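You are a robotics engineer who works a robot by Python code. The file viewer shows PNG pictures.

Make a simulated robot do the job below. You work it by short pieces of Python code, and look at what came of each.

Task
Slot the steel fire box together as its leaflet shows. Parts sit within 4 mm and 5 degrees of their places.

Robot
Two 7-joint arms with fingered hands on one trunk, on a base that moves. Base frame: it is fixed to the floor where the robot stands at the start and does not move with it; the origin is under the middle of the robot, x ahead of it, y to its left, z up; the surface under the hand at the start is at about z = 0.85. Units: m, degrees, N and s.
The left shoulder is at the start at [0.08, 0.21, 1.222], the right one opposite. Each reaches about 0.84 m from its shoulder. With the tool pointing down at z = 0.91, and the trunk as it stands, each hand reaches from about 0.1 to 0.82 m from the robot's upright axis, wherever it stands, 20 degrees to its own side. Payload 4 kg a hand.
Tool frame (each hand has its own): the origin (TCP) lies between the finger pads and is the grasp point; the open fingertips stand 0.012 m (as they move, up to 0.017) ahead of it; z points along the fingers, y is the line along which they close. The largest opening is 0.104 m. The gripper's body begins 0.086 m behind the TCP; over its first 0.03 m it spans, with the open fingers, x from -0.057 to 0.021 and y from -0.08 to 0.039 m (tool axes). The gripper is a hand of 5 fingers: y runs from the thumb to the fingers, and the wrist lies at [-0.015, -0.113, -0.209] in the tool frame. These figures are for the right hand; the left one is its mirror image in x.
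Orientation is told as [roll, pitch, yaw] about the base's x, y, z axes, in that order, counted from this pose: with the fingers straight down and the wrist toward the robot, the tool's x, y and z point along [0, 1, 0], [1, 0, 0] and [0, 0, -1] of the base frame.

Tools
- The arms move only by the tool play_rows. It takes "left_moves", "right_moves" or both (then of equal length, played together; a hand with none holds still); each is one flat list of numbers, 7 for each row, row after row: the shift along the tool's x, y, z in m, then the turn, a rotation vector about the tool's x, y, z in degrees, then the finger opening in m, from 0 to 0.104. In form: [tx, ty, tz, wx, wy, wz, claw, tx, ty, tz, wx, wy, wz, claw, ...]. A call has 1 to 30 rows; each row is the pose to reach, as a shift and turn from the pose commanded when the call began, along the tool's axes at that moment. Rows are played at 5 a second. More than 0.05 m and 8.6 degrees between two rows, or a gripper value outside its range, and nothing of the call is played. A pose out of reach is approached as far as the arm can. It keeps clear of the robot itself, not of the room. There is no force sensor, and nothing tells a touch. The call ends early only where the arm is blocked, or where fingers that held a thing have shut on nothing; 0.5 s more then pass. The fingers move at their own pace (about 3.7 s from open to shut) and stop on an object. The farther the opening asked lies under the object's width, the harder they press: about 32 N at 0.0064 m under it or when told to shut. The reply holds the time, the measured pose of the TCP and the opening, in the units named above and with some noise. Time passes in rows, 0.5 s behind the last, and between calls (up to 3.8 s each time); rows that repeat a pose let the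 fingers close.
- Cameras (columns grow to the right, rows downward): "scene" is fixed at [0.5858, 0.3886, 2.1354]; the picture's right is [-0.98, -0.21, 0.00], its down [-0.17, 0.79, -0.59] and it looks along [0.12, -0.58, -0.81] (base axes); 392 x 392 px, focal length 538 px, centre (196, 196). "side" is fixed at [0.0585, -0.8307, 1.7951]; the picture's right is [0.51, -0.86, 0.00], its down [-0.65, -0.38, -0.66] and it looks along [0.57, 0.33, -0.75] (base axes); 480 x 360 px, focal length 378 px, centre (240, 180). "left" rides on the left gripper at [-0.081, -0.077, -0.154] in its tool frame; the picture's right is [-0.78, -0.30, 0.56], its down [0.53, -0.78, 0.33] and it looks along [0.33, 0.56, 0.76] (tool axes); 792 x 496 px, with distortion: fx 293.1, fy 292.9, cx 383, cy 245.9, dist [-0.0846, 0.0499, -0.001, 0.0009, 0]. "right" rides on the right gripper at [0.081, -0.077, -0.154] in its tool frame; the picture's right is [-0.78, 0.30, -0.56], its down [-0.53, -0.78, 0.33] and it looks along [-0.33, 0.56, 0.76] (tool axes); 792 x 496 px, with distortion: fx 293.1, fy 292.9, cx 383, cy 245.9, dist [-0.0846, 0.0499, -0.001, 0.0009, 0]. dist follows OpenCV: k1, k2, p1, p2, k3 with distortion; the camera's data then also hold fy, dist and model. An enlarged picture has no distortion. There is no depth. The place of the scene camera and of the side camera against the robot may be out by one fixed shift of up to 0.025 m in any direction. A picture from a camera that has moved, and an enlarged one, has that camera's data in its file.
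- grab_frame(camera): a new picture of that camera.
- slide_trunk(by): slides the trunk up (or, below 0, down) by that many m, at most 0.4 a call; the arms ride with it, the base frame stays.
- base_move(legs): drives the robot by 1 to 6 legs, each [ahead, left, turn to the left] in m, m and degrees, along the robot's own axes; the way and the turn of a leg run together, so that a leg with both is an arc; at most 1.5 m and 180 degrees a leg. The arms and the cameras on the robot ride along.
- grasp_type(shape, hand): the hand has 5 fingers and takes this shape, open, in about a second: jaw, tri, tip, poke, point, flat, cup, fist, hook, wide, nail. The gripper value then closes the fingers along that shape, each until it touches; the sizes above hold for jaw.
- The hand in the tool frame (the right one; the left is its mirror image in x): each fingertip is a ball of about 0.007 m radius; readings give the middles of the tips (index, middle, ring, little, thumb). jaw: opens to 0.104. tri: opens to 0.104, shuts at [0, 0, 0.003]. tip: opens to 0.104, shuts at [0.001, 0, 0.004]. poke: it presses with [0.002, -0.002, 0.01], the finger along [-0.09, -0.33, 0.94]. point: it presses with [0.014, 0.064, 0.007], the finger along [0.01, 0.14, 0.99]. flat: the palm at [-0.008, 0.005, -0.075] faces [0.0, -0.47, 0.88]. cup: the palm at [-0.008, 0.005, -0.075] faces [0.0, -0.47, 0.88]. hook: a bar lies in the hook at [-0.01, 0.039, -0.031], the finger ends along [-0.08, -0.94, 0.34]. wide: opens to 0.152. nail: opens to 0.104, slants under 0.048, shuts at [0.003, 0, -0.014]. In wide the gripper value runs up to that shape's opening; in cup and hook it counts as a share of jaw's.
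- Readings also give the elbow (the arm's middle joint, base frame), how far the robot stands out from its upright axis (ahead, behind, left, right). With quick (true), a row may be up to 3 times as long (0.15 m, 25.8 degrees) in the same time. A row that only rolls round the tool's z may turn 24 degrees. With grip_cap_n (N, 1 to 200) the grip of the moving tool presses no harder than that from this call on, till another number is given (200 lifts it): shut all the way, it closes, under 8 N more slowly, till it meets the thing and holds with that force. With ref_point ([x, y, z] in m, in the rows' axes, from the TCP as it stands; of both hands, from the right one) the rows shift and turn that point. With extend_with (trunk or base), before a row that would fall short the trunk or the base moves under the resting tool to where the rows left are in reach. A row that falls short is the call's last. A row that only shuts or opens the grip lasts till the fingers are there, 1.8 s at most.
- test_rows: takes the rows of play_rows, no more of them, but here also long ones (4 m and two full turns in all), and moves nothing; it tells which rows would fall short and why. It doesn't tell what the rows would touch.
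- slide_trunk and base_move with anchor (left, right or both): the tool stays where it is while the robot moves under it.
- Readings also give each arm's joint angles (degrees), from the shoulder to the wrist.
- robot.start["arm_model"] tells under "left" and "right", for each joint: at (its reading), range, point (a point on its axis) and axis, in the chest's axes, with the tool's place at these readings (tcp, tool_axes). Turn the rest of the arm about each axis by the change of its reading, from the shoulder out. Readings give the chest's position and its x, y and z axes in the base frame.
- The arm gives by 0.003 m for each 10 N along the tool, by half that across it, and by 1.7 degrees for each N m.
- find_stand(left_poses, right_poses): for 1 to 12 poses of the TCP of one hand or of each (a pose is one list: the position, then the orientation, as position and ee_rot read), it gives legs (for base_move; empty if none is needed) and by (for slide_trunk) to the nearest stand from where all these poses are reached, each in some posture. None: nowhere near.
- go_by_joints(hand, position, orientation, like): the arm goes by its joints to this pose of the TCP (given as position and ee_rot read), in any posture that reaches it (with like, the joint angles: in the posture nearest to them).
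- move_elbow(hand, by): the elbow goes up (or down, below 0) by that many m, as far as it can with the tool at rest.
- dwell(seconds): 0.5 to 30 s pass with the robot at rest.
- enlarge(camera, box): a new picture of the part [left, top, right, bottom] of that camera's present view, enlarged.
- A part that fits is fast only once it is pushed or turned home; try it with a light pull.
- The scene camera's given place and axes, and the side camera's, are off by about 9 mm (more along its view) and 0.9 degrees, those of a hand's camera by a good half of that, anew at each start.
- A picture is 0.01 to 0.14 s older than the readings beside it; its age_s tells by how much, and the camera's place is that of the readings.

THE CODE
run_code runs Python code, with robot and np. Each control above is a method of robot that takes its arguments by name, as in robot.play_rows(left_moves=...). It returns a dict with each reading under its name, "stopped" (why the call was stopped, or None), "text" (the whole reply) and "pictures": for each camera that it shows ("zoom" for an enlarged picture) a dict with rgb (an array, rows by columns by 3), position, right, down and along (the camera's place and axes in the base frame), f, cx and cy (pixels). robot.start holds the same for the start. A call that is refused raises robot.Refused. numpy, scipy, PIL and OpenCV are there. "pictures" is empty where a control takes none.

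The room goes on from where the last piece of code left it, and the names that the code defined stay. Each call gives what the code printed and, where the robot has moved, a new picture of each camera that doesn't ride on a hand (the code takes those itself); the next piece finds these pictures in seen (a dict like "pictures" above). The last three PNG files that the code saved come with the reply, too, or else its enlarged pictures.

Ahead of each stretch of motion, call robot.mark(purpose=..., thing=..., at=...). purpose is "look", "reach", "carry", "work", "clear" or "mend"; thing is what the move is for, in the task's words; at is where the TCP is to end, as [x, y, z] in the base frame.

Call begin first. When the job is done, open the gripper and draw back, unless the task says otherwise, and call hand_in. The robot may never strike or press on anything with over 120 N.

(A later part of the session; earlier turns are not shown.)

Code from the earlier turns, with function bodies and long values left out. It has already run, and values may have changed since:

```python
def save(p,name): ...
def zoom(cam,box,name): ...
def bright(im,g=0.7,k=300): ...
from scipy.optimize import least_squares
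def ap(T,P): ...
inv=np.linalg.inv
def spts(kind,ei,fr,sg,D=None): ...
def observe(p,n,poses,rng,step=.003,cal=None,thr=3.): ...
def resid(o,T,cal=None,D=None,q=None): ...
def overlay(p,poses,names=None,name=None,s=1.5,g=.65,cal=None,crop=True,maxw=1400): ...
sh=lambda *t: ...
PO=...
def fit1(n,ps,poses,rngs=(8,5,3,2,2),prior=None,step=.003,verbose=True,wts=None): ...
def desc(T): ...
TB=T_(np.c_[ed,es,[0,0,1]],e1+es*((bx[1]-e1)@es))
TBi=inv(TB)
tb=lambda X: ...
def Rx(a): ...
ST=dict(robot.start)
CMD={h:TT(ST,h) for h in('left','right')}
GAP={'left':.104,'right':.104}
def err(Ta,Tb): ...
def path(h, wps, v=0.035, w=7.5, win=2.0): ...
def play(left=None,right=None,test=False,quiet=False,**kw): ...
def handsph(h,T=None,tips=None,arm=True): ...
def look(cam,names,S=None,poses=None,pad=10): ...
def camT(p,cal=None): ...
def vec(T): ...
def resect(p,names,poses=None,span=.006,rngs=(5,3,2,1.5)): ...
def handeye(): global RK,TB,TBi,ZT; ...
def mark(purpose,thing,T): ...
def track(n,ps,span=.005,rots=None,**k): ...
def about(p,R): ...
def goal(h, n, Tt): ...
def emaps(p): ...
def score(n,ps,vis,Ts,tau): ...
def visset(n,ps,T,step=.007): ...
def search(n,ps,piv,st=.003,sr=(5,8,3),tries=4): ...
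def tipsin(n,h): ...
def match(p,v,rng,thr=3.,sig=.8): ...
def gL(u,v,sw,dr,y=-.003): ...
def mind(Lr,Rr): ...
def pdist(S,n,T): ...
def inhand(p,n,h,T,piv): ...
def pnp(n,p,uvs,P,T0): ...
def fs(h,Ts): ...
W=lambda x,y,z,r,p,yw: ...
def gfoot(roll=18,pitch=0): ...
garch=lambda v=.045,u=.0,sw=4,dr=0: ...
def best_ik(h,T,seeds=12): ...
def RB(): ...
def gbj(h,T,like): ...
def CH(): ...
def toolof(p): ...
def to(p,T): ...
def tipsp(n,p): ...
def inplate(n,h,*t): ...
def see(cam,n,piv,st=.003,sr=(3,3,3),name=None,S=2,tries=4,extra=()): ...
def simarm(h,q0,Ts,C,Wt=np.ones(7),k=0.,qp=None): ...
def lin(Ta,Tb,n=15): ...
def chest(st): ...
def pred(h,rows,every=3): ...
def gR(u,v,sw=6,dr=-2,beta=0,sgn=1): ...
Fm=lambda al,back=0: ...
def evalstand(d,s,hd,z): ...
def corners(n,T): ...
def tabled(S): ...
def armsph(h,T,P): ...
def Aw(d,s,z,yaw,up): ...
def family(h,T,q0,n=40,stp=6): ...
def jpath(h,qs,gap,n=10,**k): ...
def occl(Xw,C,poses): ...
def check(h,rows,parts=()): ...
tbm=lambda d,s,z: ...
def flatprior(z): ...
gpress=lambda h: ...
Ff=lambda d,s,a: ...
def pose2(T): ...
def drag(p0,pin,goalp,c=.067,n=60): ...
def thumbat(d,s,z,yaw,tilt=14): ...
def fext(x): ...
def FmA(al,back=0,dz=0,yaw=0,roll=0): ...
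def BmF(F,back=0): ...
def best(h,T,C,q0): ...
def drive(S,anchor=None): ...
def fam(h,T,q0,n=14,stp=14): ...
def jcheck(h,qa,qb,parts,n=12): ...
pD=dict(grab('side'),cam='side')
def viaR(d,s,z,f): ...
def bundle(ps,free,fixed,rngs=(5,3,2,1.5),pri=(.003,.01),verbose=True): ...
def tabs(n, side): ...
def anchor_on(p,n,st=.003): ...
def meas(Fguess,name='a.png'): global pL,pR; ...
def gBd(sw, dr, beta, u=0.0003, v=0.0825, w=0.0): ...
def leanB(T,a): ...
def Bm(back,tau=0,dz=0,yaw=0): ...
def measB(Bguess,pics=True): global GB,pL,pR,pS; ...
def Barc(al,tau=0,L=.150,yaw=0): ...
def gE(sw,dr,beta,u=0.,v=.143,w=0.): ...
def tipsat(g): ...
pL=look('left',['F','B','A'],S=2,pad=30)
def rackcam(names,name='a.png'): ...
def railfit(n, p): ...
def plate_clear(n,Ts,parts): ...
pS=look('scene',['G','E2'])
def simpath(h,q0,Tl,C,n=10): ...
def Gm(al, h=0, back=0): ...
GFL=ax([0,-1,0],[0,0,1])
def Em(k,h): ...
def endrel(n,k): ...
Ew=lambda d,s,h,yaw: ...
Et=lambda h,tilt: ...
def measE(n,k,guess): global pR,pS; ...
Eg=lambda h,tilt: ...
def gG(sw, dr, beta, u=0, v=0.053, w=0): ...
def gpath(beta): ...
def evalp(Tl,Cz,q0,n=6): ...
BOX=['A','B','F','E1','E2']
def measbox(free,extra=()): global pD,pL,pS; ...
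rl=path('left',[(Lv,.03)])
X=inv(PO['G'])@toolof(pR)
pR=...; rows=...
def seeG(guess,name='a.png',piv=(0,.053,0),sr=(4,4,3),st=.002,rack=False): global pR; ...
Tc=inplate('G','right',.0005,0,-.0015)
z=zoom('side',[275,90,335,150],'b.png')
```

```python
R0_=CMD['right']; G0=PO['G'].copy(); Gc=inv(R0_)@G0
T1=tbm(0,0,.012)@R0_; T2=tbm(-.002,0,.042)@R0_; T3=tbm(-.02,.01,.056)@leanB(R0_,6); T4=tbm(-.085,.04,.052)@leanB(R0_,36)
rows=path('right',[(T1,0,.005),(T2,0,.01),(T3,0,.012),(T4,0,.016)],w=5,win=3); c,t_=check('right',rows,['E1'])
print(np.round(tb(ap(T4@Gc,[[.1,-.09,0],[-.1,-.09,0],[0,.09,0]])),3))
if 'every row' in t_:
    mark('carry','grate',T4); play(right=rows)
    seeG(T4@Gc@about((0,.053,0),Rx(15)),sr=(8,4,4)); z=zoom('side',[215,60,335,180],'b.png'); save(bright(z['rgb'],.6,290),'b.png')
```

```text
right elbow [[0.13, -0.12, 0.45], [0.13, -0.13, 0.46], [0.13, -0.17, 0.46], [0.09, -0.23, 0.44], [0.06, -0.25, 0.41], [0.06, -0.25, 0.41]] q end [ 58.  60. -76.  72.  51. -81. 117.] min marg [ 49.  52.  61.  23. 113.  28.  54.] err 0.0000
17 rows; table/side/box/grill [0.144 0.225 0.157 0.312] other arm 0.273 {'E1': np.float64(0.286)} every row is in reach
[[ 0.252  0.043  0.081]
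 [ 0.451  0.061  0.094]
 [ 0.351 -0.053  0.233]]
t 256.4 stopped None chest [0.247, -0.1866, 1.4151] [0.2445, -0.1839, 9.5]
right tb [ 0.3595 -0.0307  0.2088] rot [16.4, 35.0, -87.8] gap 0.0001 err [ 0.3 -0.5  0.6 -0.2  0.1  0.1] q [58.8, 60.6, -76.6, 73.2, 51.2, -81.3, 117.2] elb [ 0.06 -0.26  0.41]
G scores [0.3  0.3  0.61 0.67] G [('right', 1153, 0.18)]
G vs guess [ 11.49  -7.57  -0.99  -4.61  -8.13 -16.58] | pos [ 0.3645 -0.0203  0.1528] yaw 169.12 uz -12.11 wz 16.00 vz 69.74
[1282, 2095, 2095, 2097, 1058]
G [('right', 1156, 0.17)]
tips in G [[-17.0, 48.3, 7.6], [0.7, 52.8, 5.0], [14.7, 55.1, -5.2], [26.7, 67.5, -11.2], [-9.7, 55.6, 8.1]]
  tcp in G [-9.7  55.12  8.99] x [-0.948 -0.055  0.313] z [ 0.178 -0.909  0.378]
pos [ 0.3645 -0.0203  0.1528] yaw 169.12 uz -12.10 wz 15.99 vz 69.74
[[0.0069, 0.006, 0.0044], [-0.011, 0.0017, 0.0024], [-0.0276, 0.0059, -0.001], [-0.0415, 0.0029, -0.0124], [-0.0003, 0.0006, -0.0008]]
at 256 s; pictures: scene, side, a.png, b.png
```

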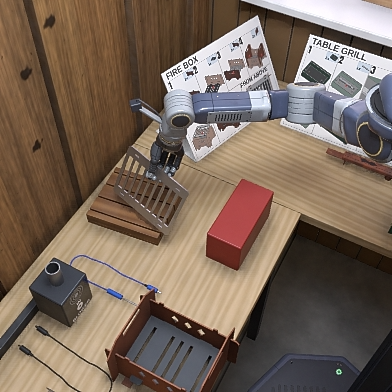

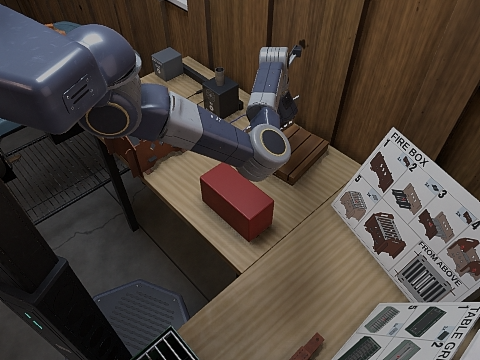

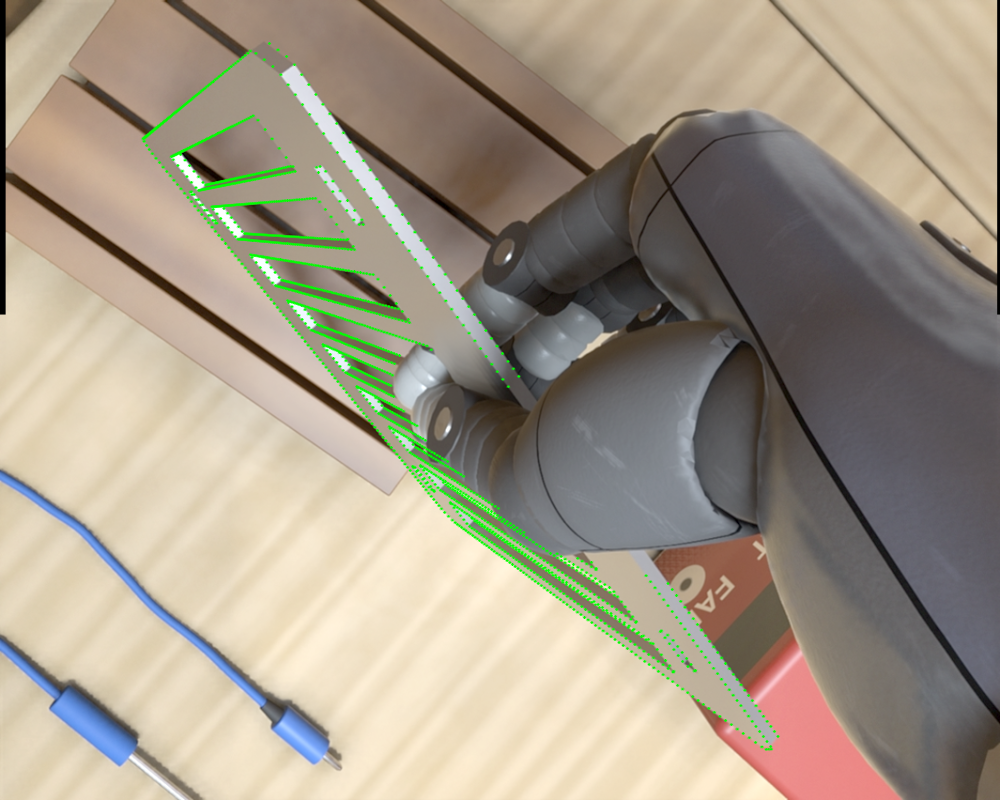

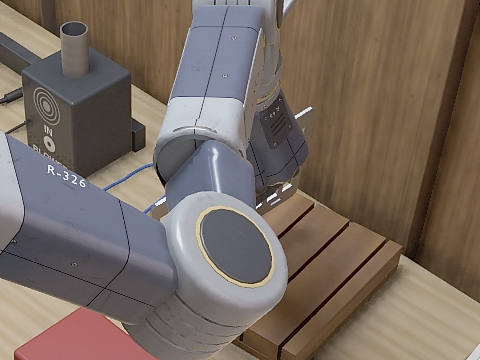

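```python
GG=inv(PO['G'])@toolof(pR); s_=least_squares(lambda x:err(gG(*x),GG),[15,22,-5,0,.053,0.005]); print(np.round(s_.x,4)); xg=s_.x
Gw=lambda d,s,z,al:TB@sh(d,s,z)@Rx(-al)@GFL
for ex in(0,12):
    g2=about((0,.06,0),Rx(-ex))@GG; print('droop',np.degrees(np.arcsin(g2[2,2])))
    Tl=[CMD['right'],Gw(.31,.07,.17,48)@g2,Gw(.16,.22,.205,24)@g2,Gm(22,.04)@g2,Gm(22,.01)@g2,Gm(14)@gG(0,0,0),Gm(9)@gG(0,-3,6,v=.087,w=.008),Gm(0)@gG(0,-10,6,v=.087,w=.008)]
    simpath('right',ST['right_joint angles'],Tl,CH())
    print([round(float(pdist(handsph('right',Gm(al,.011)@g2,arm=False),'B',PO['B'])),3) for al in(10,14,18,22)])
```

```text
[ 19.7613  22.1957 -11.0772   0.0017   0.053    0.0065]
droop 22.195700907168792
    [ 57.  54. -67.  64.  75. -80.  93.] elb [ 0.04 -0.24  0.38] wrist [ 0.31 -0.11  0.4 ] 0.000
    [ 74.  24. -77.  93.  69. -70.  98.] elb [-0.09 -0.2   0.29] wrist [ 0.16 -0.04  0.35] 0.000
    [ 63.  16. -82.  94.  58. -58. 106.] elb [-0.1  -0.16  0.27] wrist [0.11 0.05 0.32] 0.000
    [ 65.  14. -83.  89.  60. -56. 100.] elb [-0.11 -0.16  0.27] wrist [0.11 0.05 0.29] 0.000
    [ 53.  18. -79.  91.  44. -64. 136.] elb [-0.08 -0.15  0.28] wrist [0.1  0.08 0.32] 0.000
    [  90.    9. -104.   97.   38.  -65.  130.] elb [-0.14 -0.15  0.27] wrist [0.08 0.04 0.31] 0.000
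    [  93.   12. -109.   92.   44.  -58.  127.] elb [-0.14 -0.17  0.27] wrist [0.08 0.03 0.28] 0.000
   marg [14. 65. 38. 50. 89. 35. 36.] err 0.000 [0.1   0.226 0.093 0.111]
[-0.006, 0.003, 0.013, 0.023]
droop 33.94762248969548
    [ 59.  50. -63.  59.  83. -78.  82.] elb [ 0.03 -0.24  0.36] wrist [ 0.31 -0.14  0.37] 0.000
    [ 77.  16. -72.  87.  78. -71.  82.] elb [-0.12 -0.17  0.27] wrist [ 0.16 -0.06  0.3 ] 0.000
    [ 71.   6. -78.  88.  70. -59.  84.] elb [-0.14 -0.13  0.26] wrist [0.11 0.03 0.28] 0.000
    [ 70.   6. -78.  82.  73. -57.  78.] elb [-0.14 -0.13  0.26] wrist [0.11 0.03 0.25] 0.000
    [ 52.  17. -77.  91.  43. -65. 135.] elb [-0.08 -0.15  0.27] wrist [0.1  0.08 0.32] 0.000
    [ 75.  -8. -74.  97.  29. -75. 116.] elb [-0.19 -0.07  0.27] wrist [0.08 0.04 0.31] 0.000
    [ 74. -10. -69.  92.  31. -72. 108.] elb [-0.2  -0.06  0.27] wrist [0.08 0.03 0.28] 0.000
   marg [30. 56. 65. 50. 81. 36. 37.] err 0.000 [0.1   0.228 0.079 0.124]
[-0.011, -0.003, 0.006, 0.016]
at 256 s; pictures: none, as the robot has not moved
```

```python
g2=about((0,.06,0),Rx(-5))@GG
Gt=Gw(.26,.09,.20,26); T1=to(pR,Gt@g2)
rows=path('right',[(T1,0,.016)],w=4.5,win=3); c,t_=check('right',rows,['E1','B'])
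if 'every row' in t_:
    mark('carry','grate',T1); play(right=rows)
    seeG(Gt,sr=(6,5,5)); z=zoom('scene',[90,170,230,310],'b.png')
```

```text
right elbow [[0.06, -0.26, 0.41], [0.03, -0.27, 0.39], [-0.0, -0.26, 0.36], [-0.03, -0.25, 0.33], [-0.03, -0.24, 0.32]] q end [ 70.  39. -64.  67.  91. -79.  75.] min marg [36. 64. 71. 65. 73. 35. 56.] err 0.0000
16 rows; table/side/box/grill [0.181 0.265 0.09  0.198] other arm 0.273 {'E1': np.float64(0.19), 'B': np.float64(0.209)} every row is in reach
t 260.1 stopped None chest [0.2466, -0.1864, 1.4149] [0.2445, -0.1839, 9.5]
right tb [0.2686 0.0405 0.2311] rot [96.8, 74.5, 1.5] gap 0.0001 err [ 0.2 -1.4  1.6  0.1  0.3  0.2] q [70.8, 39.4, -63.9, 67.8, 90.9, -79.8, 75.8] elb [-0.03 -0.24  0.32]
G scores [0.25 0.25 0.25 0.25] G [('right', 1038, 0.18)]
G vs guess [ 2.37  1.58  3.11  2.17  0.96 -3.05] | pos [0.2624 0.0916 0.2031] yaw 176.97 uz 1.02 wz 66.12 vz 23.85
[1028, 1914, 1914, 1911, 941]
G [('right', 1039, 0.18)]
tips in G [[-15.6, 49.7, 9.1], [0.8, 53.5, 4.9], [13.9, 55.4, -4.4], [26.3, 68.4, -12.7], [-8.5, 55.2, 9.4]]
  tcp in G [-8.84 55.43  9.33] x [-0.934 -0.082  0.346] z [ 0.233 -0.877  0.42 ]
pos [0.2624 0.0916 0.2031] yaw 176.97 uz 1.02 wz 66.12 vz 23.85
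[[0.0067, 0.0047, 0.0034], [-0.0104, 0.002, 0.0021], [-0.026, 0.0054, -0.0004], [-0.0415, 0.0029, -0.0124], [-0.0003, -0.0001, 0.0003]]
at 260 s; pictures: scene, side, a.png, b.png
```

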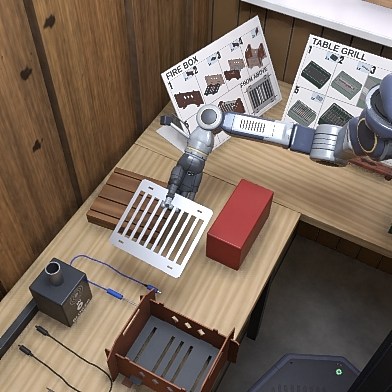

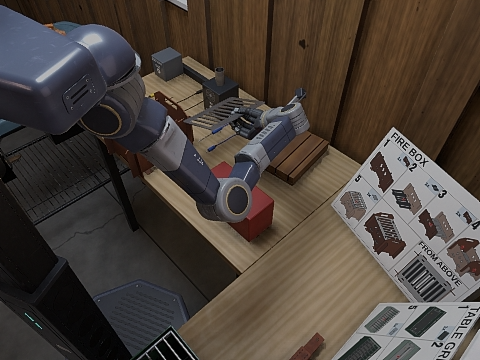

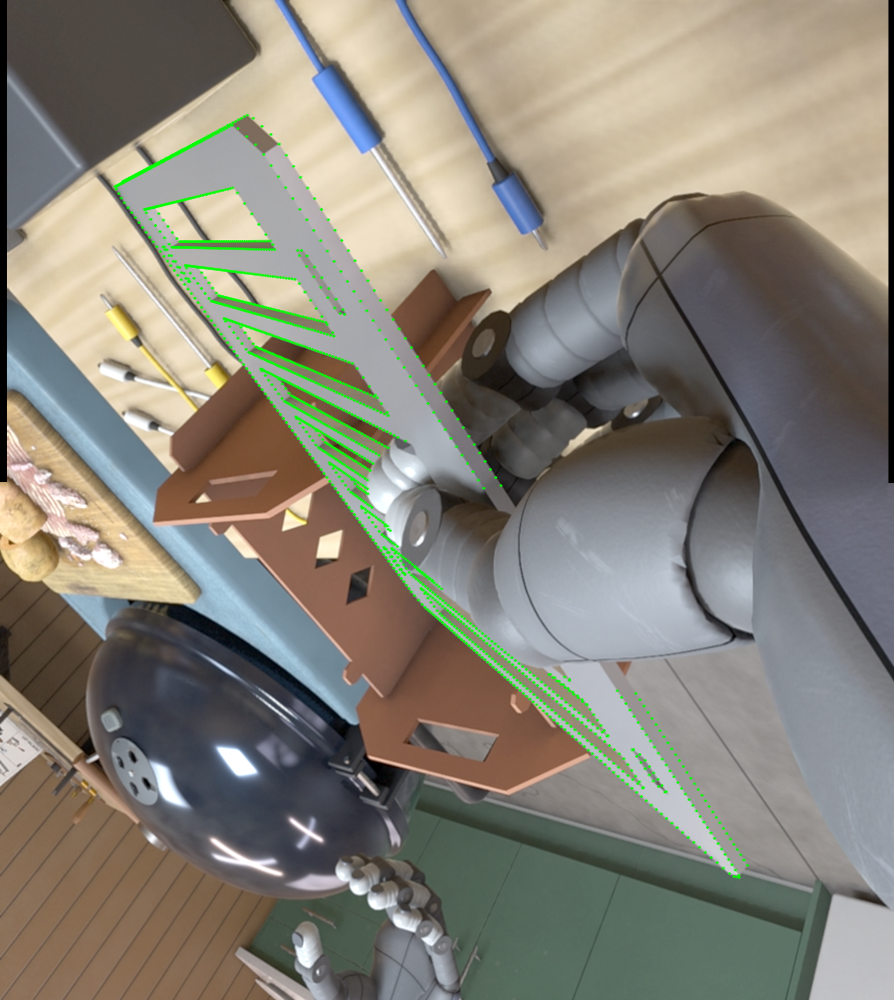

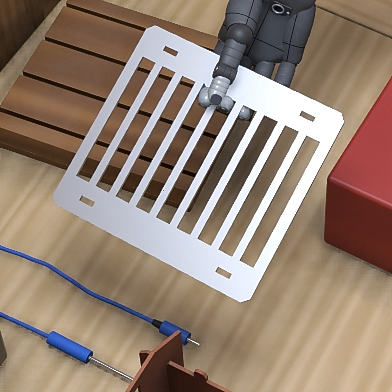

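```python
GG=inv(PO['G'])@toolof(pR); Gc=inv(CMD['right'])@PO['G']
print([round(float(pdist(handsph('right',Gm(al,0)@GG,arm=False),'B',PO['B'])),3) for al in(16,18,20,22)])
wp=[(to(pR,Gw(.225,.115,.215,21)@GG),0,.014),(to(pR,Gw(.135,.225,.214,20)@GG),0,.022),(to(pR,tbm(0,-.008,.006)@Gm(20,.048)@GG),0,.018),(to(pR,Gm(20,.048)@GG),0,.006)]
rows=path('right',wp,w=3,win=3); c,t_=check('right',rows,['E1','E2','B']); pc=plate_clear('G',[T@Gc for T,g_ in rows],['A','B','E1','E2']); print(pc)
def pegs():
    for sd,sg in(('A',-1),('B',1)):
        P=ap(inv(PO[sd])@PO['G'],[[u,sg*.075,0] for u in(.07,-.07)]); m=np.array([1,1,-1] if sd=='A' else [-1,1,1]); P=P*m-[[-.07,.1235,0],[.07,.1235,0]]
        print('  holes over',sd,'(d,up,s) near/far',np.round(P*1000,2).tolist())
    X=tb(ap(PO['G'],[[.101,-.084,0],[.101,.084,0],[-.101,-.084,0],[-.101,.084,0]])); print('  tilt %.1f'%np.degrees(np.arcsin((TBi@PO['G'])[2,1])),'to ends',np.round([ap(inv(PO[n]),ap(TB,x))[0][2]*-1000-1.5 for n,x in zip(('E2','E2','E1','E1'),X)],1))
def measG(guess,sr=(2,2,2),right=True):
    global pR,pS,pD,pL
    PO['G']=guess; ps=[]
    if right:
        seeG(guess,name=None,sr=sr); X=inv(camT(pR))@PO['G']; bundle([pR],[],BOX,rngs=(10,7,5,3,2),verbose=False); PO['G']=camT(pR)@X; ps=[pR]
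    pS=look('scene',BOX+['G']); pD=look('side',BOX+['G']); pL=look('left',BOX+['G'],S=3,pad=25)
    for p in(pS,pD,pL): bundle([p],[],BOX,rngs=(10,7,5,3,2),verbose=False)
    if not right: search('G',[pS,pL],(0,-.075,0),st=.002,sr=sr)
    bundle(ps+[pS,pD,pL],['G'],BOX,rngs=(4,3,2,1.5)); pegs()
    overlay(pS,PO,['G','A','B'],'a.png',s=1); overlay(pD,PO,['G','A','B'],'b.png',s=1.3); overlay(pL,PO,['G','A','B'],'c.png',s=1,crop=False,maxw=1100)
if 'every row' in t_ and min(pc.values())>.006:
    mark('carry','grate',wp[-1][0]); play(right=rows); measG(Gm(20,.048))
```

```text
[-0.003, 0.002, 0.007, 0.012]
right elbow [[-0.03, -0.24, 0.32], [-0.06, -0.23, 0.31], [-0.1, -0.19, 0.28], [-0.12, -0.16, 0.27], [-0.11, -0.16, 0.27], [-0.11, -0.16, 0.27]] q end [ 65.  14. -80.  90.  66. -59.  94.] min marg [26. 79. 66. 54. 73. 35. 78.] err 0.0000
19 rows; table/side/box/grill [0.166 0.227 0.074 0.12 ] other arm 0.207 {'E1': np.float64(0.069), 'E2': np.float64(0.079), 'B': np.float64(0.048)} every row is in reach
{'A': 0.0329, 'B': 0.047, 'E1': 0.0128, 'E2': 0.0149}
t 265.0 stopped None chest [0.2468, -0.1846, 1.4146] [0.2445, -0.1839, 9.5]
right tb [0.1164 0.2619 0.2198] rot [106.5, 71.7, 13.5] gap 0.0001 err [ 0.8 -0.3 -0.6 -0.1 -0.1 -0. ] q [66.5, 13.1, -80.3, 91.2, 65.1, -59.8, 94.1] elb [-0.11 -0.15  0.27]
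G scores [0.22 0.22 0.22 0.22] G [('right', 1077, 0.14)]
G vs guess [-1.58 -0.18 -1.53 -0.43  0.52  0.51] | pos [0.106  0.3129 0.1956] yaw -179.55 uz 0.52 wz 69.55 vz 20.44
[1086, 1929, 1931, 1932, 1008]
G [('right', 1079, 0.13)]
tips in G [[-16.3, 48.4, 9.0], [0.8, 52.9, 4.4], [15.7, 55.4, -4.9], [26.2, 67.5, -13.1], [-8.7, 54.4, 10.1]]
  tcp in G [-8.93 55.3   9.27] x [-0.933 -0.064  0.354] z [ 0.22  -0.88   0.421]
pos [0.106  0.3129 0.1956] yaw -179.55 uz 0.52 wz 69.55 vz 20.44
[[0.0072, 0.0056, 0.0043], [-0.0106, 0.0024, 0.0022], [-0.028, 0.0048, -0.0006], [-0.0415, 0.0029, -0.0124], [0.0001, -0.0003, 0.0012]]
[('right', 'G', 949, 0.15), ('right', 'A', 127, 0.32), ('right', 'B', 125, 0.18), ('right', 'F', 180, 0.32), ('right', 'E1', 197, 0.28), ('scene', 'G', 1004, 0.37), ('scene', 'A', 179, 0.13), ('scene', 'B', 215, 0.16), ('scene', 'F', 216, 0.76), ('scene', 'E1', 195, 0.12), ('scene', 'E2', 221, 0.1), ('side', 'G', 344, 0.08), ('side', 'A', 4, 0.44), ('side', 'B', 4, 0.06), ('side', 'E1', 41, 0.17), ('left', 'G', 899, 0.14), ('left', 'A', 321, 0.14), ('left', 'B', 17, 0.15), ('left', 'F', 107, 0.19), ('left', 'E1', 100, 0.3), ('left', 'E2', 103, 0.57)] [[-1.2, -1.3, -2.5, 0.2, -0.2, 0.0], [1.0, 1.2, 0.2, -0.0, 0.0, -0.0], [-0.0, -1.3, -0.3, 0.0, 0.0, 0.0], [-0.8, -0.1, -3.8, 0.1, -0.0, 0.1]]
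  holes over A (d,up,s) near/far [[-3.21, 44.58, -1.97], [-3.22, 43.52, -0.63]]
  holes over B (d,up,s) near/far [[-1.29, 96.94, 7.39], [-1.29, 95.69, 8.29]]
  tilt 20.2 to ends [-0.4  1.7  5.7  3.1]
at 265 s; pictures: scene, side, a.png, b.png, c.png
```

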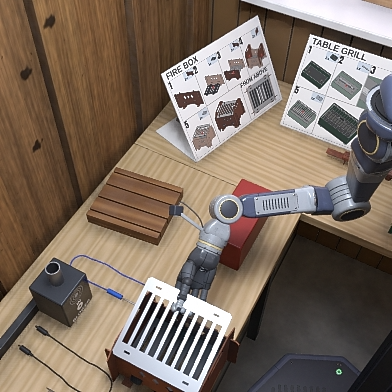

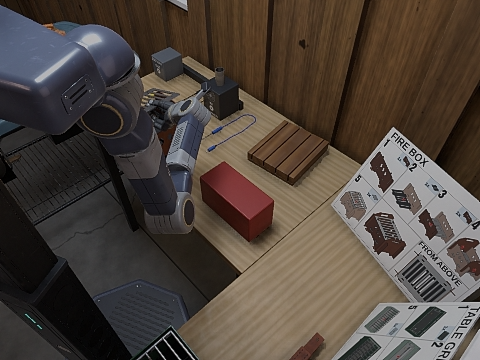

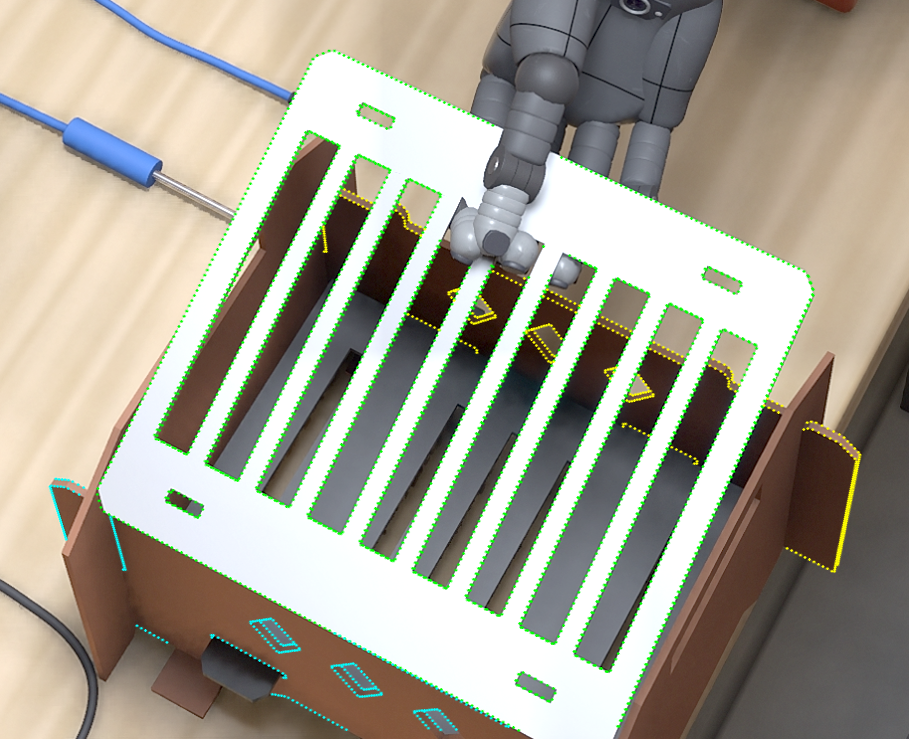

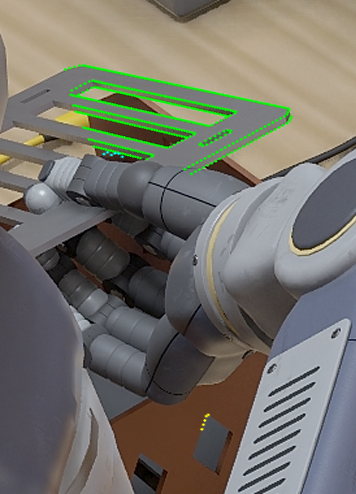

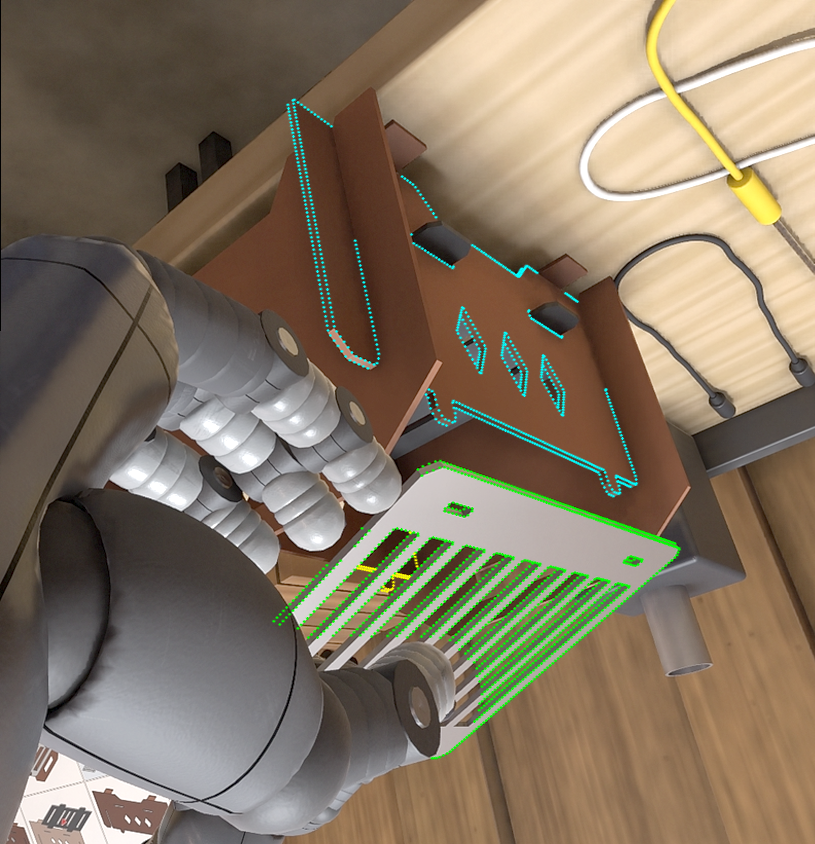

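```python
Gq=lambda al,h,ds=.0003:tbm(0,ds,0)@Gm(al,h)
T1=goal('right','G',Gq(20,.041)); T2=goal('right','G',Gq(20,.0135))
rows=path('right',[(T1,0,.002),(T2,0,.005)],win=2.5); mark('carry','grate',T2); play(right=rows); measG(Gq(20,.0135))
```

```text
t 267.4 stopped None chest [0.2468, -0.1846, 1.4146] [0.2445, -0.1839, 9.5]
right tb [0.1173 0.2637 0.1889] rot [106.7, 71.4, 13.0] gap 0.0001 err [-0.   0.2 -0.6 -0.1  0.1 -0.1] q [67.2, 10.8, -80.0, 85.8, 66.3, -57.5, 87.4] elb [-0.12 -0.14  0.26]
G scores [0.23 0.23 0.23 0.23] G [('right', 1083, 0.17)]
G vs guess [ 0.76  0.91  2.87 -0.24  0.32 -0.04] | pos [0.1083 0.3143 0.1655] yaw 179.91 uz 0.33 wz 69.74 vz 20.26
[1103, 1909, 1926, 1928, 910]
G [('right', 1085, 0.17)]
tips in G [[-16.2, 48.3, 9.0], [0.8, 52.8, 4.4], [15.7, 55.3, -5.0], [26.3, 67.4, -13.2], [-8.6, 54.3, 10.1]]
  tcp in G [-8.85 55.21  9.28] x [-0.932 -0.064  0.356] z [ 0.222 -0.879  0.423]
pos [0.1083 0.3143 0.1655] yaw 179.90 uz 0.33 wz 69.74 vz 20.26
[[0.0072, 0.0056, 0.0043], [-0.0106, 0.0024, 0.0022], [-0.028, 0.0048, -0.0006], [-0.0415, 0.0029, -0.0124], [0.0001, -0.0003, 0.0012]]
[('right', 'G', 908, 0.17), ('right', 'A', 139, 0.46), ('right', 'B', 112, 0.23), ('right', 'F', 194, 0.3), ('right', 'E1', 237, 0.53), ('right', 'E2', 66, 1.11), ('scene', 'G', 988, 0.4), ('scene', 'A', 125, 0.14), ('scene', 'B', 192, 0.19), ('scene', 'F', 253, 0.69), ('scene', 'E1', 184, 0.13), ('scene', 'E2', 216, 0.13), ('side', 'G', 350, 0.12), ('side', 'A', 6, 1.28), ('side', 'E1', 94, 0.25), ('left', 'G', 945, 0.16), ('left', 'A', 226, 0.16), ('left', 'B', 20, 0.43), ('left', 'F', 60, 0.18), ('left', 'E1', 122, 0.37), ('left', 'E2', 108, 0.54)] [[-1.3, -1.7, -3.0, 0.1, -0.1, 0.0], [0.2, 0.0, 0.2, 0.0, 0.0, -0.0], [-0.3, 4.0, 0.1, -0.2, -0.0, -0.1], [-0.8, -0.4, -3.7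, 0.1, -0.0, 0.2]]
  holes over A (d,up,s) near/far [[-0.2, 13.7, -0.42], [-0.2, 13.06, -0.4]]
  holes over B (d,up,s) near/far [[0.2, 65.8, 8.83], [0.2, 64.97, 8.4]]
  tilt 20.1 to ends [2.7 3.2 2.8 1.9]
at 267 s; pictures: scene, side, a.png, b.png, c.png
```

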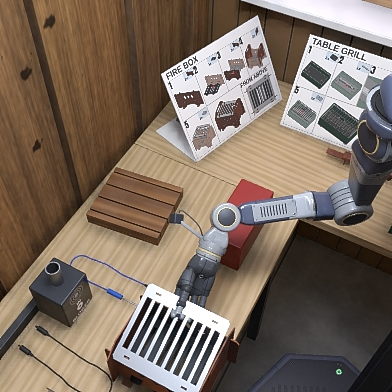

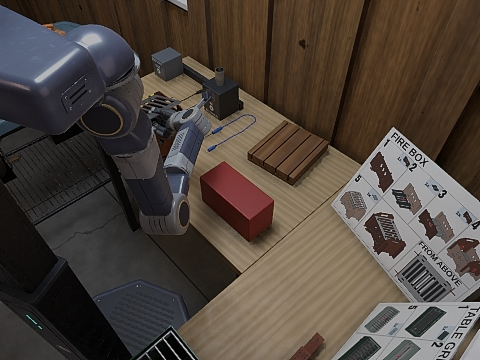

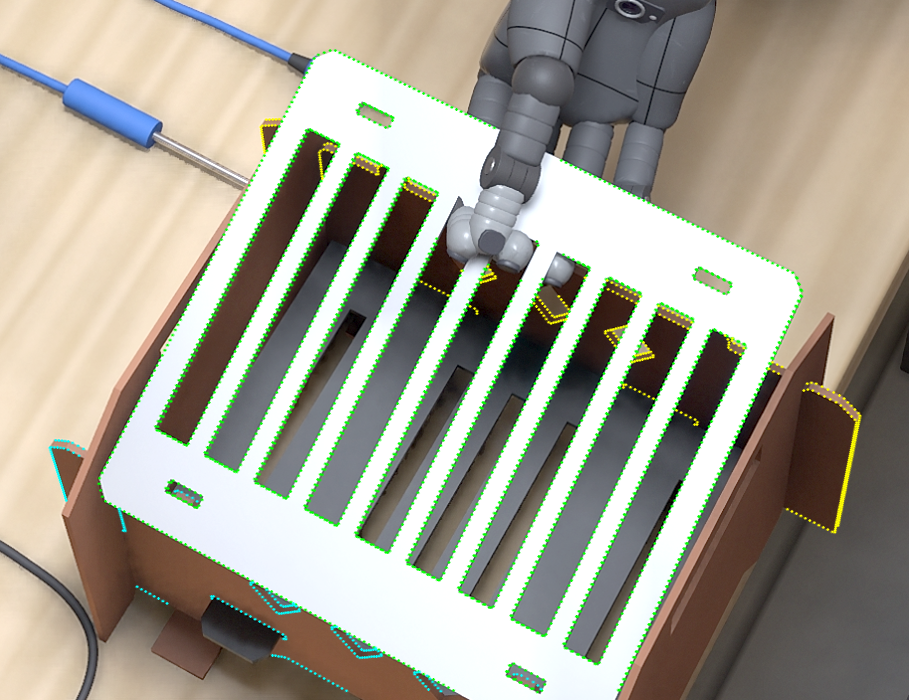

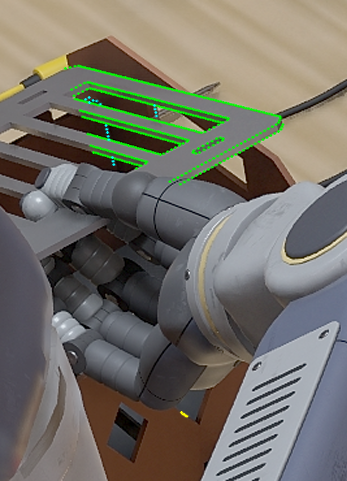

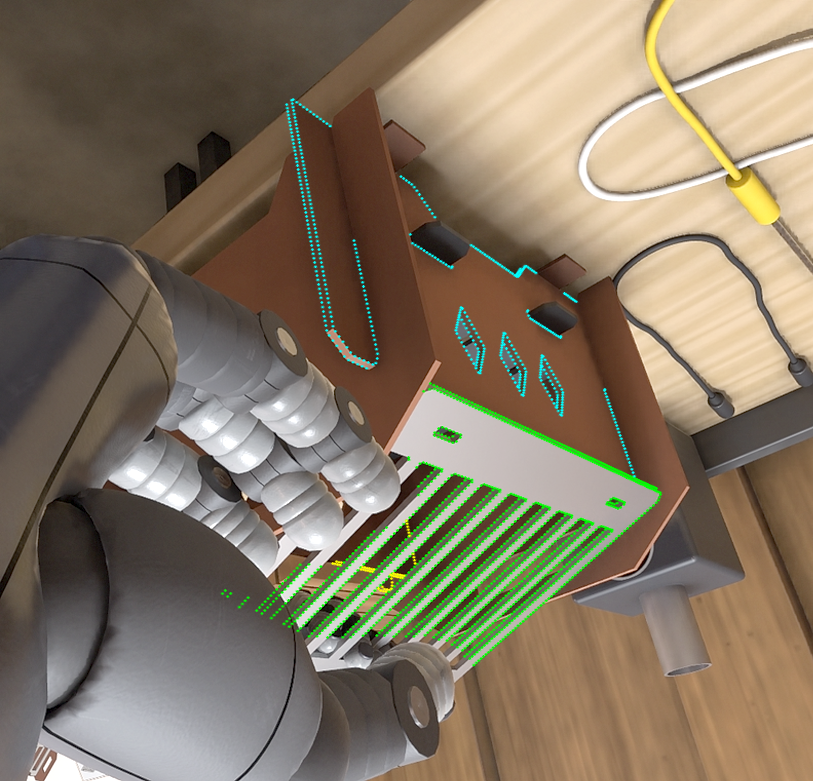

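```python
T1=goal('right','G',Gq(20,.0115,.0001)); T2=goal('right','G',Gq(19.7,-.0005,.0001))
rows=path('right',[(T1,0,.0015),(T2,0,.0022)],win=1.5); mark('work','grate',T2); play(right=rows); measG(Gq(19.5,.002,0),sr=(4,2,2))
```

```text
t 269.9 stopped None chest [0.2469, -0.1849, 1.4148] [0.2445, -0.1839, 9.5]
right tb [0.1181 0.2636 0.1744] rot [106.7, 71.1, 13.4] gap 0.0001 err [ 0.9 -0.  -0.4 -0.4  0.1  0.3] q [67.7, 10.6, -81.1, 83.1, 68.0, -55.8, 84.1] elb [-0.12 -0.15  0.27]
G scores [0.24 0.24 0.24 0.24] G [('right', 1069, 0.21)]
G vs guess [ 0.84  1.68  0.42 -0.26  0.05 -0.15] | pos [0.1084 0.3146 0.151 ] yaw 179.80 uz 0.05 wz 70.22 vz 19.78
[934, 1786, 1787, 1783, 898]
G [('right', 1068, 0.2)]
tips in G [[-16.2, 48.2, 8.9], [0.9, 52.8, 4.3], [15.0, 55.1, -4.6], [26.3, 67.5, -13.2], [-8.5, 54.2, 10.0]]
  tcp in G [-8.81 55.11  9.19] x [-0.932 -0.068  0.355] z [ 0.223 -0.881  0.418]
pos [0.1084 0.3146 0.151 ] yaw 179.80 uz 0.05 wz 70.22 vz 19.78
[[0.0072, 0.0056, 0.0043], [-0.0106, 0.0024, 0.0022], [-0.0271, 0.0048, -0.0004], [-0.0415, 0.0029, -0.0124], [0.0001, -0.0003, 0.0012]]
[('right', 'G', 935, 0.2), ('right', 'A', 115, 0.25), ('right', 'B', 101, 0.25), ('right', 'F', 168, 0.4), ('right', 'E1', 232, 0.38), ('right', 'E2', 113, 0.75), ('scene', 'G', 976, 0.31), ('scene', 'A', 89, 0.17), ('scene', 'B', 120, 0.17), ('scene', 'F', 244, 0.38), ('scene', 'E1', 233, 0.15), ('scene', 'E2', 216, 0.12), ('side', 'G', 352, 0.14), ('side', 'A', 6, 0.15), ('side', 'E1', 134, 0.11), ('left', 'G', 910, 0.18), ('left', 'A', 247, 0.15), ('left', 'B', 20, 0.41), ('left', 'F', 67, 0.19), ('left', 'E1', 132, 0.35), ('left', 'E2', 108, 0.51)] [[-1.5, -1.6, -2.4, 0.1, -0.2, 0.1], [-0.4, -0.1, 0.2, 0.0, -0.0, -0.0], [0.8, -0.3, -3.9, 0.0, -0.1, 0.1], [-0.8, -0.4, -4.1, 0.1, -0.1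, 0.2]]
  holes over A (d,up,s) near/far [[-0.13, 0.14, 0.14], [-0.13, 0.35, 0.01]]
  holes over B (d,up,s) near/far [[-0.21, 50.92, 8.9], [-0.21, 50.94, 8.33]]
  tilt 19.6 to ends [2.8 2.7 2.8 2.4]
at 270 s; pictures: scene, side, a.png, b.png, c.png
```

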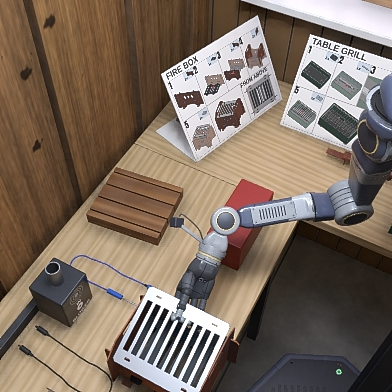

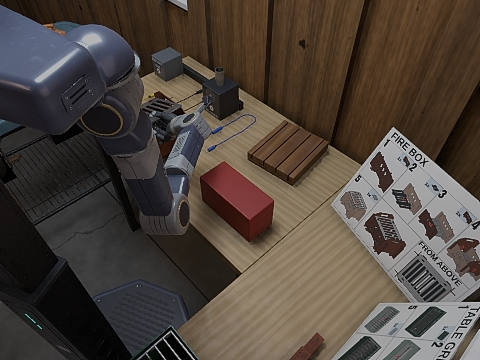

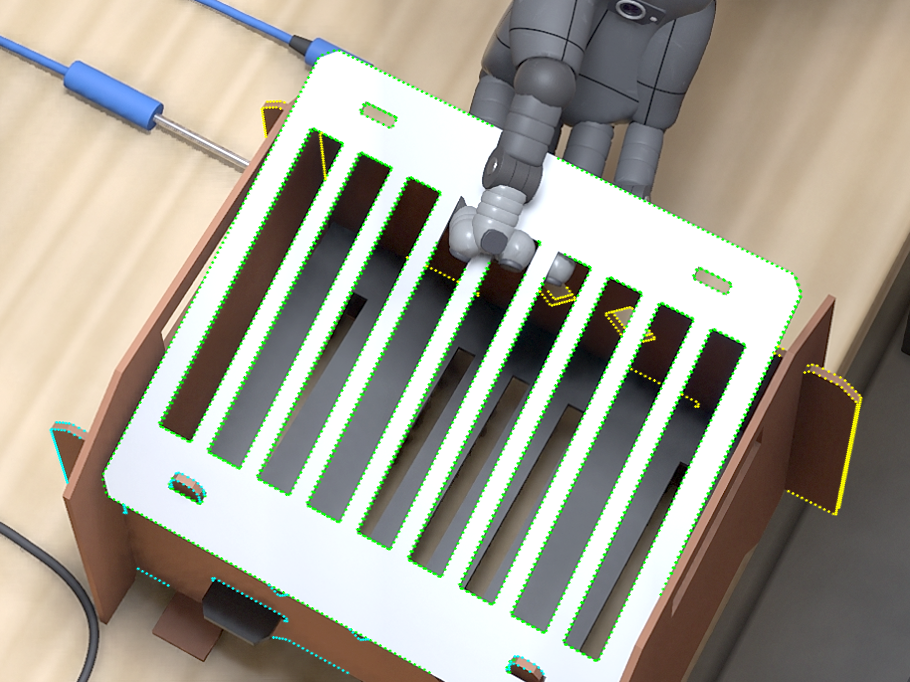

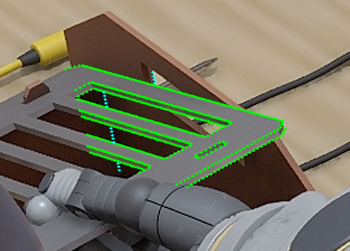

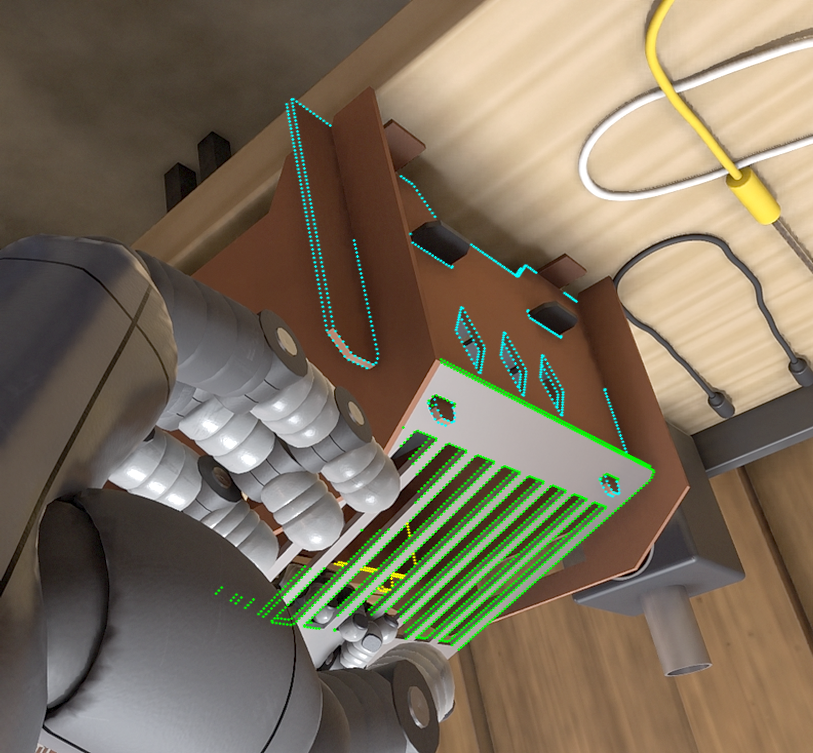

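```python
GG=inv(PO['G'])@toolof(pR); xg=least_squares(lambda x:err(gG(*x),GG),[20,24,-14,0,.053,0.005]).x; print(np.round(xg,4))
def gRing(sw,dr,beta,y,u,v,w):
    T=gR(0,0,sw,dr,beta,sgn=-1); T[:3,3]=0; return sh(u,v,w)@T@sh(.0275,-y,0)
rows=[]; N=10
for k in range(1,N+1):
    t=(1-np.cos(np.pi*k/N))/2*.6+.4*k/N; y=min(.0048+.0028*k,.0225); g_=max(.013,min(2*(y-.0085),.028))
    a=xg[:3]*(1-t)+np.array([-3,-3,6])*t; tu=min(1,k/4)
    rows.append((to(pR,Gm(19.5-3.5*t,.0003)@gRing(*a,y,.015-.0013*tu,.055-.003*t,-.0046-.002*tu)),g_))
    tp=tipsat(2*(y-.0085)); Tt=toolof(pR)@inv(CMD['right'])@rows[-1][0]
    print(k,round(g_,3),np.round(ap(inv(Gm(19.5-3.5*t,.0003))@Tt,tp)*1000).tolist(),round(float(pdist(handsph('right',Tt,tp,arm=False),'B',PO['B'])),3))
c,t_=check('right',rows,['E1','E2'])
```

```text
[ 23.0045  24.673  -14.2236   0.0026   0.0534   0.0064]
1 0.013 [[-16.0, 49.0, 9.0], [0.0, 51.0, 3.0], [15.0, 55.0, -5.0], [26.0, 66.0, -16.0], [-7.0, 57.0, 17.0]] 0.007
2 0.013 [[-17.0, 49.0, 7.0], [-0.0, 50.0, 2.0], [15.0, 55.0, -6.0], [27.0, 66.0, -16.0], [-6.0, 58.0, 21.0]] 0.008
3 0.013 [[-17.0, 49.0, 5.0], [-1.0, 50.0, 0.0], [14.0, 55.0, -6.0], [27.0, 66.0, -15.0], [-6.0, 58.0, 25.0]] 0.01
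4 0.015 [[-18.0, 49.0, 3.0], [-1.0, 50.0, -1.0], [14.0, 54.0, -7.0], [27.0, 66.0, -14.0], [-6.0, 58.0, 29.0]] 0.012
5 0.021 [[-19.0, 49.0, 1.0], [-2.0, 50.0, -2.0], [14.0, 54.0, -7.0], [28.0, 66.0, -13.0], [-7.0, 57.0, 34.0]] 0.014
6 0.026 [[-19.0, 50.0, -1.0], [-2.0, 50.0, -3.0], [14.0, 54.0, -7.0], [29.0, 66.0, -11.0], [-8.0, 56.0, 38.0]] 0.015
7 0.028 [[-20.0, 50.0, -4.0], [-2.0, 50.0, -5.0], [14.0, 53.0, -7.0], [30.0, 65.0, -9.0], [-11.0, 54.0, 39.0]] 0.016
8 0.028 [[-20.0, 51.0, -5.0], [-2.0, 50.0, -6.0], [14.0, 53.0, -7.0], [30.0, 64.0, -8.0], [-13.0, 52.0, 38.0]] 0.016
9 0.028 [[-20.0, 52.0, -7.0], [-2.0, 50.0, -6.0], [15.0, 53.0, -7.0], [31.0, 64.0, -7.0], [-15.0, 51.0, 36.0]] 0.016
10 0.028 [[-20.0, 53.0, -8.0], [-2.0, 51.0, -7.0], [15.0, 53.0, -7.0], [31.0, 63.0, -6.0], [-16.0, 51.0, 36.0]] 0.016
right elbow [[-0.12, -0.15, 0.27], [-0.11, -0.15, 0.27], [-0.07, -0.15, 0.28], [-0.06, -0.15, 0.28]] q end [ 44.  20. -74.  94.  36. -69. 153.] min marg [40. 77. 65. 52. 97. 46. 19.] err 0.0000
10 rows; table/side/box/grill [0.123 0.231 0.1   0.131] other arm 0.202 {'E1': np.float64(0.05), 'E2': np.float64(0.061)} every row is in reach
at 270 s; pictures: scene, side
```

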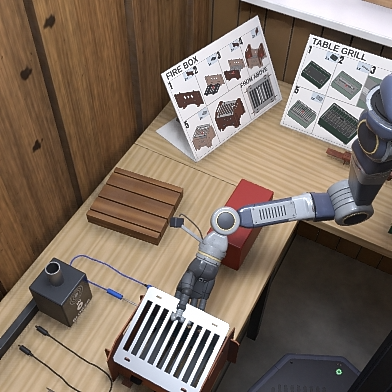

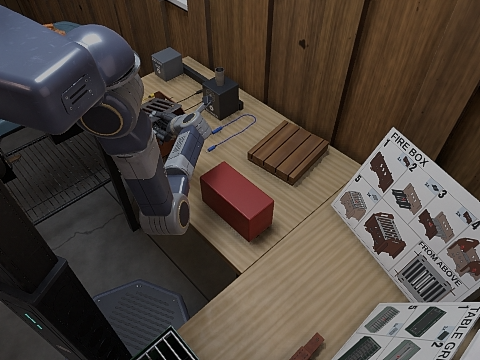

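```python
rows=[]
for k in range(1,N+1):
    t=(1-np.cos(np.pi*k/N))/2*.6+.4*k/N; y=min(.0048+.0028*k,.0225); g_=max(.013,min(2*(y-.0085),.028))
    a=xg[:3]*(1-t)+np.array([-3,1,2])*t; tu=min(1,k/4)
    rows.append((to(pR,Gm(19.5-3.5*t,.0003)@gRing(*a,y,.015-.0018*tu,.055-.001*t,-.0046-.002*tu)),g_))
c,t_=check('right',rows,['E1','E2'])
if 'every row' in t_:
    mark('work','grate',rows[-1][0]); play(right=rows); measG(Gm(16,.0003),sr=(3,1,1)); tipsp('G',pR); overlay(pR,PO,['G','B'],'b.png',s=1,crop=False,maxw=1000)
```

```text
right elbow [[-0.12, -0.15, 0.27], [-0.1, -0.15, 0.27], [-0.07, -0.15, 0.28], [-0.06, -0.15, 0.28]] q end [ 48.  20. -75.  92.  44. -67. 144.] min marg [40. 78. 66. 55. 97. 48. 28.] err 0.0000
10 rows; table/side/box/grill [0.123 0.231 0.099 0.132] other arm 0.206 {'E1': np.float64(0.05), 'E2': np.float64(0.065)} every row is in reach
t 272.4 stopped None chest [0.2466, -0.185, 1.4142] [0.2445, -0.1839, 9.5]
right tb [0.1228 0.262  0.1724] rot [-8.3, 74.6, -116.4] gap 0.0299 err [-0.6  0.9  0.1 -0.2 -0.1 -0.1] q [48.2, 20.3, -75.4, 93.2, 42.7, -67.5, 144.7] elb [-0.06 -0.15  0.28]
G scores [0.21] G [('right', 793, 0.25)]
G vs guess [ 2.81  2.74  1.27  0.28  0.09 -0.02] | pos [0.1103 0.3142 0.1458] yaw 179.93 uz 0.09 wz 74.26 vz 15.74
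[642, 933, 1427, 944, 671]
G [('right', 793, 0.25)]
tips in G [[-19.5, 50.7, -5.2], [-2.0, 50.2, -4.7], [13.9, 53.8, -5.0], [29.0, 64.7, -5.8], [-16.0, 51.6, 37.4]]
  tcp in G [-14.43  54.63  15.5 ] x [-0.998  0.04  -0.05 ] z [-0.04  -0.999  0.009]
pos [0.1103 0.3142 0.1458] yaw 179.93 uz 0.09 wz 74.26 vz 15.74
[[0.0059, 0.0205, 0.0039], [-0.0116, 0.0208, 0.0037], [-0.0273, 0.0219, -0.0005], [-0.0419, 0.0233, -0.012], [0.0004, -0.0219, 0.0033]]
[('right', 'G', 791, 0.25), ('right', 'A', 123, 0.56), ('right', 'B', 62, 0.16), ('right', 'F', 111, 0.64), ('right', 'E1', 212, 0.7), ('right', 'E2', 30, 0.7), ('scene', 'G', 1009, 0.49), ('scene', 'A', 89, 0.14), ('scene', 'B', 118, 0.24), ('scene', 'F', 245, 0.47), ('scene', 'E1', 233, 0.14), ('scene', 'E2', 227, 0.14), ('side', 'E1', 12, 0.03), ('left', 'G', 739, 0.73), ('left', 'A', 250, 0.21), ('left', 'B', 8, 0.65), ('left', 'F', 69, 0.22), ('left', 'E1', 132, 0.18), ('left', 'E2', 107, 0.32)] [[-2.1, 1.3, 3.9, -1.0, -0.0, 0.1], [1.0, 1.7, 0.5, -0.1, 0.1, -0.0], [0.0, 0.0, 0.0, -0.0, -0.0, 0.0], [-0.6, -1.2, -5.0, 0.1, -0.1, 0.2]]
  holes over A (d,up,s) near/far [[0.87, 0.71, 0.88], [0.87, 1.27, 0.94]]
  holes over B (d,up,s) near/far [[0.87, 44.14, 7.24], [0.87, 44.5, 6.86]]
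  tilt 16.6 to ends [3.8 3.8 1.8 1.4]
tips in G [[-19.6, 51.0, -5.1], [-2.1, 50.5, -4.5], [13.8, 54.0, -4.9], [28.9, 64.9, -5.6], [-16.2, 51.8, 37.5]]
  tcp in G [-14.56  54.84  15.63] x [-0.998  0.039 -0.05 ] z [-0.04  -0.999  0.009]
at 272 s; pictures: scene, side, a.png, c.png, b.png
```

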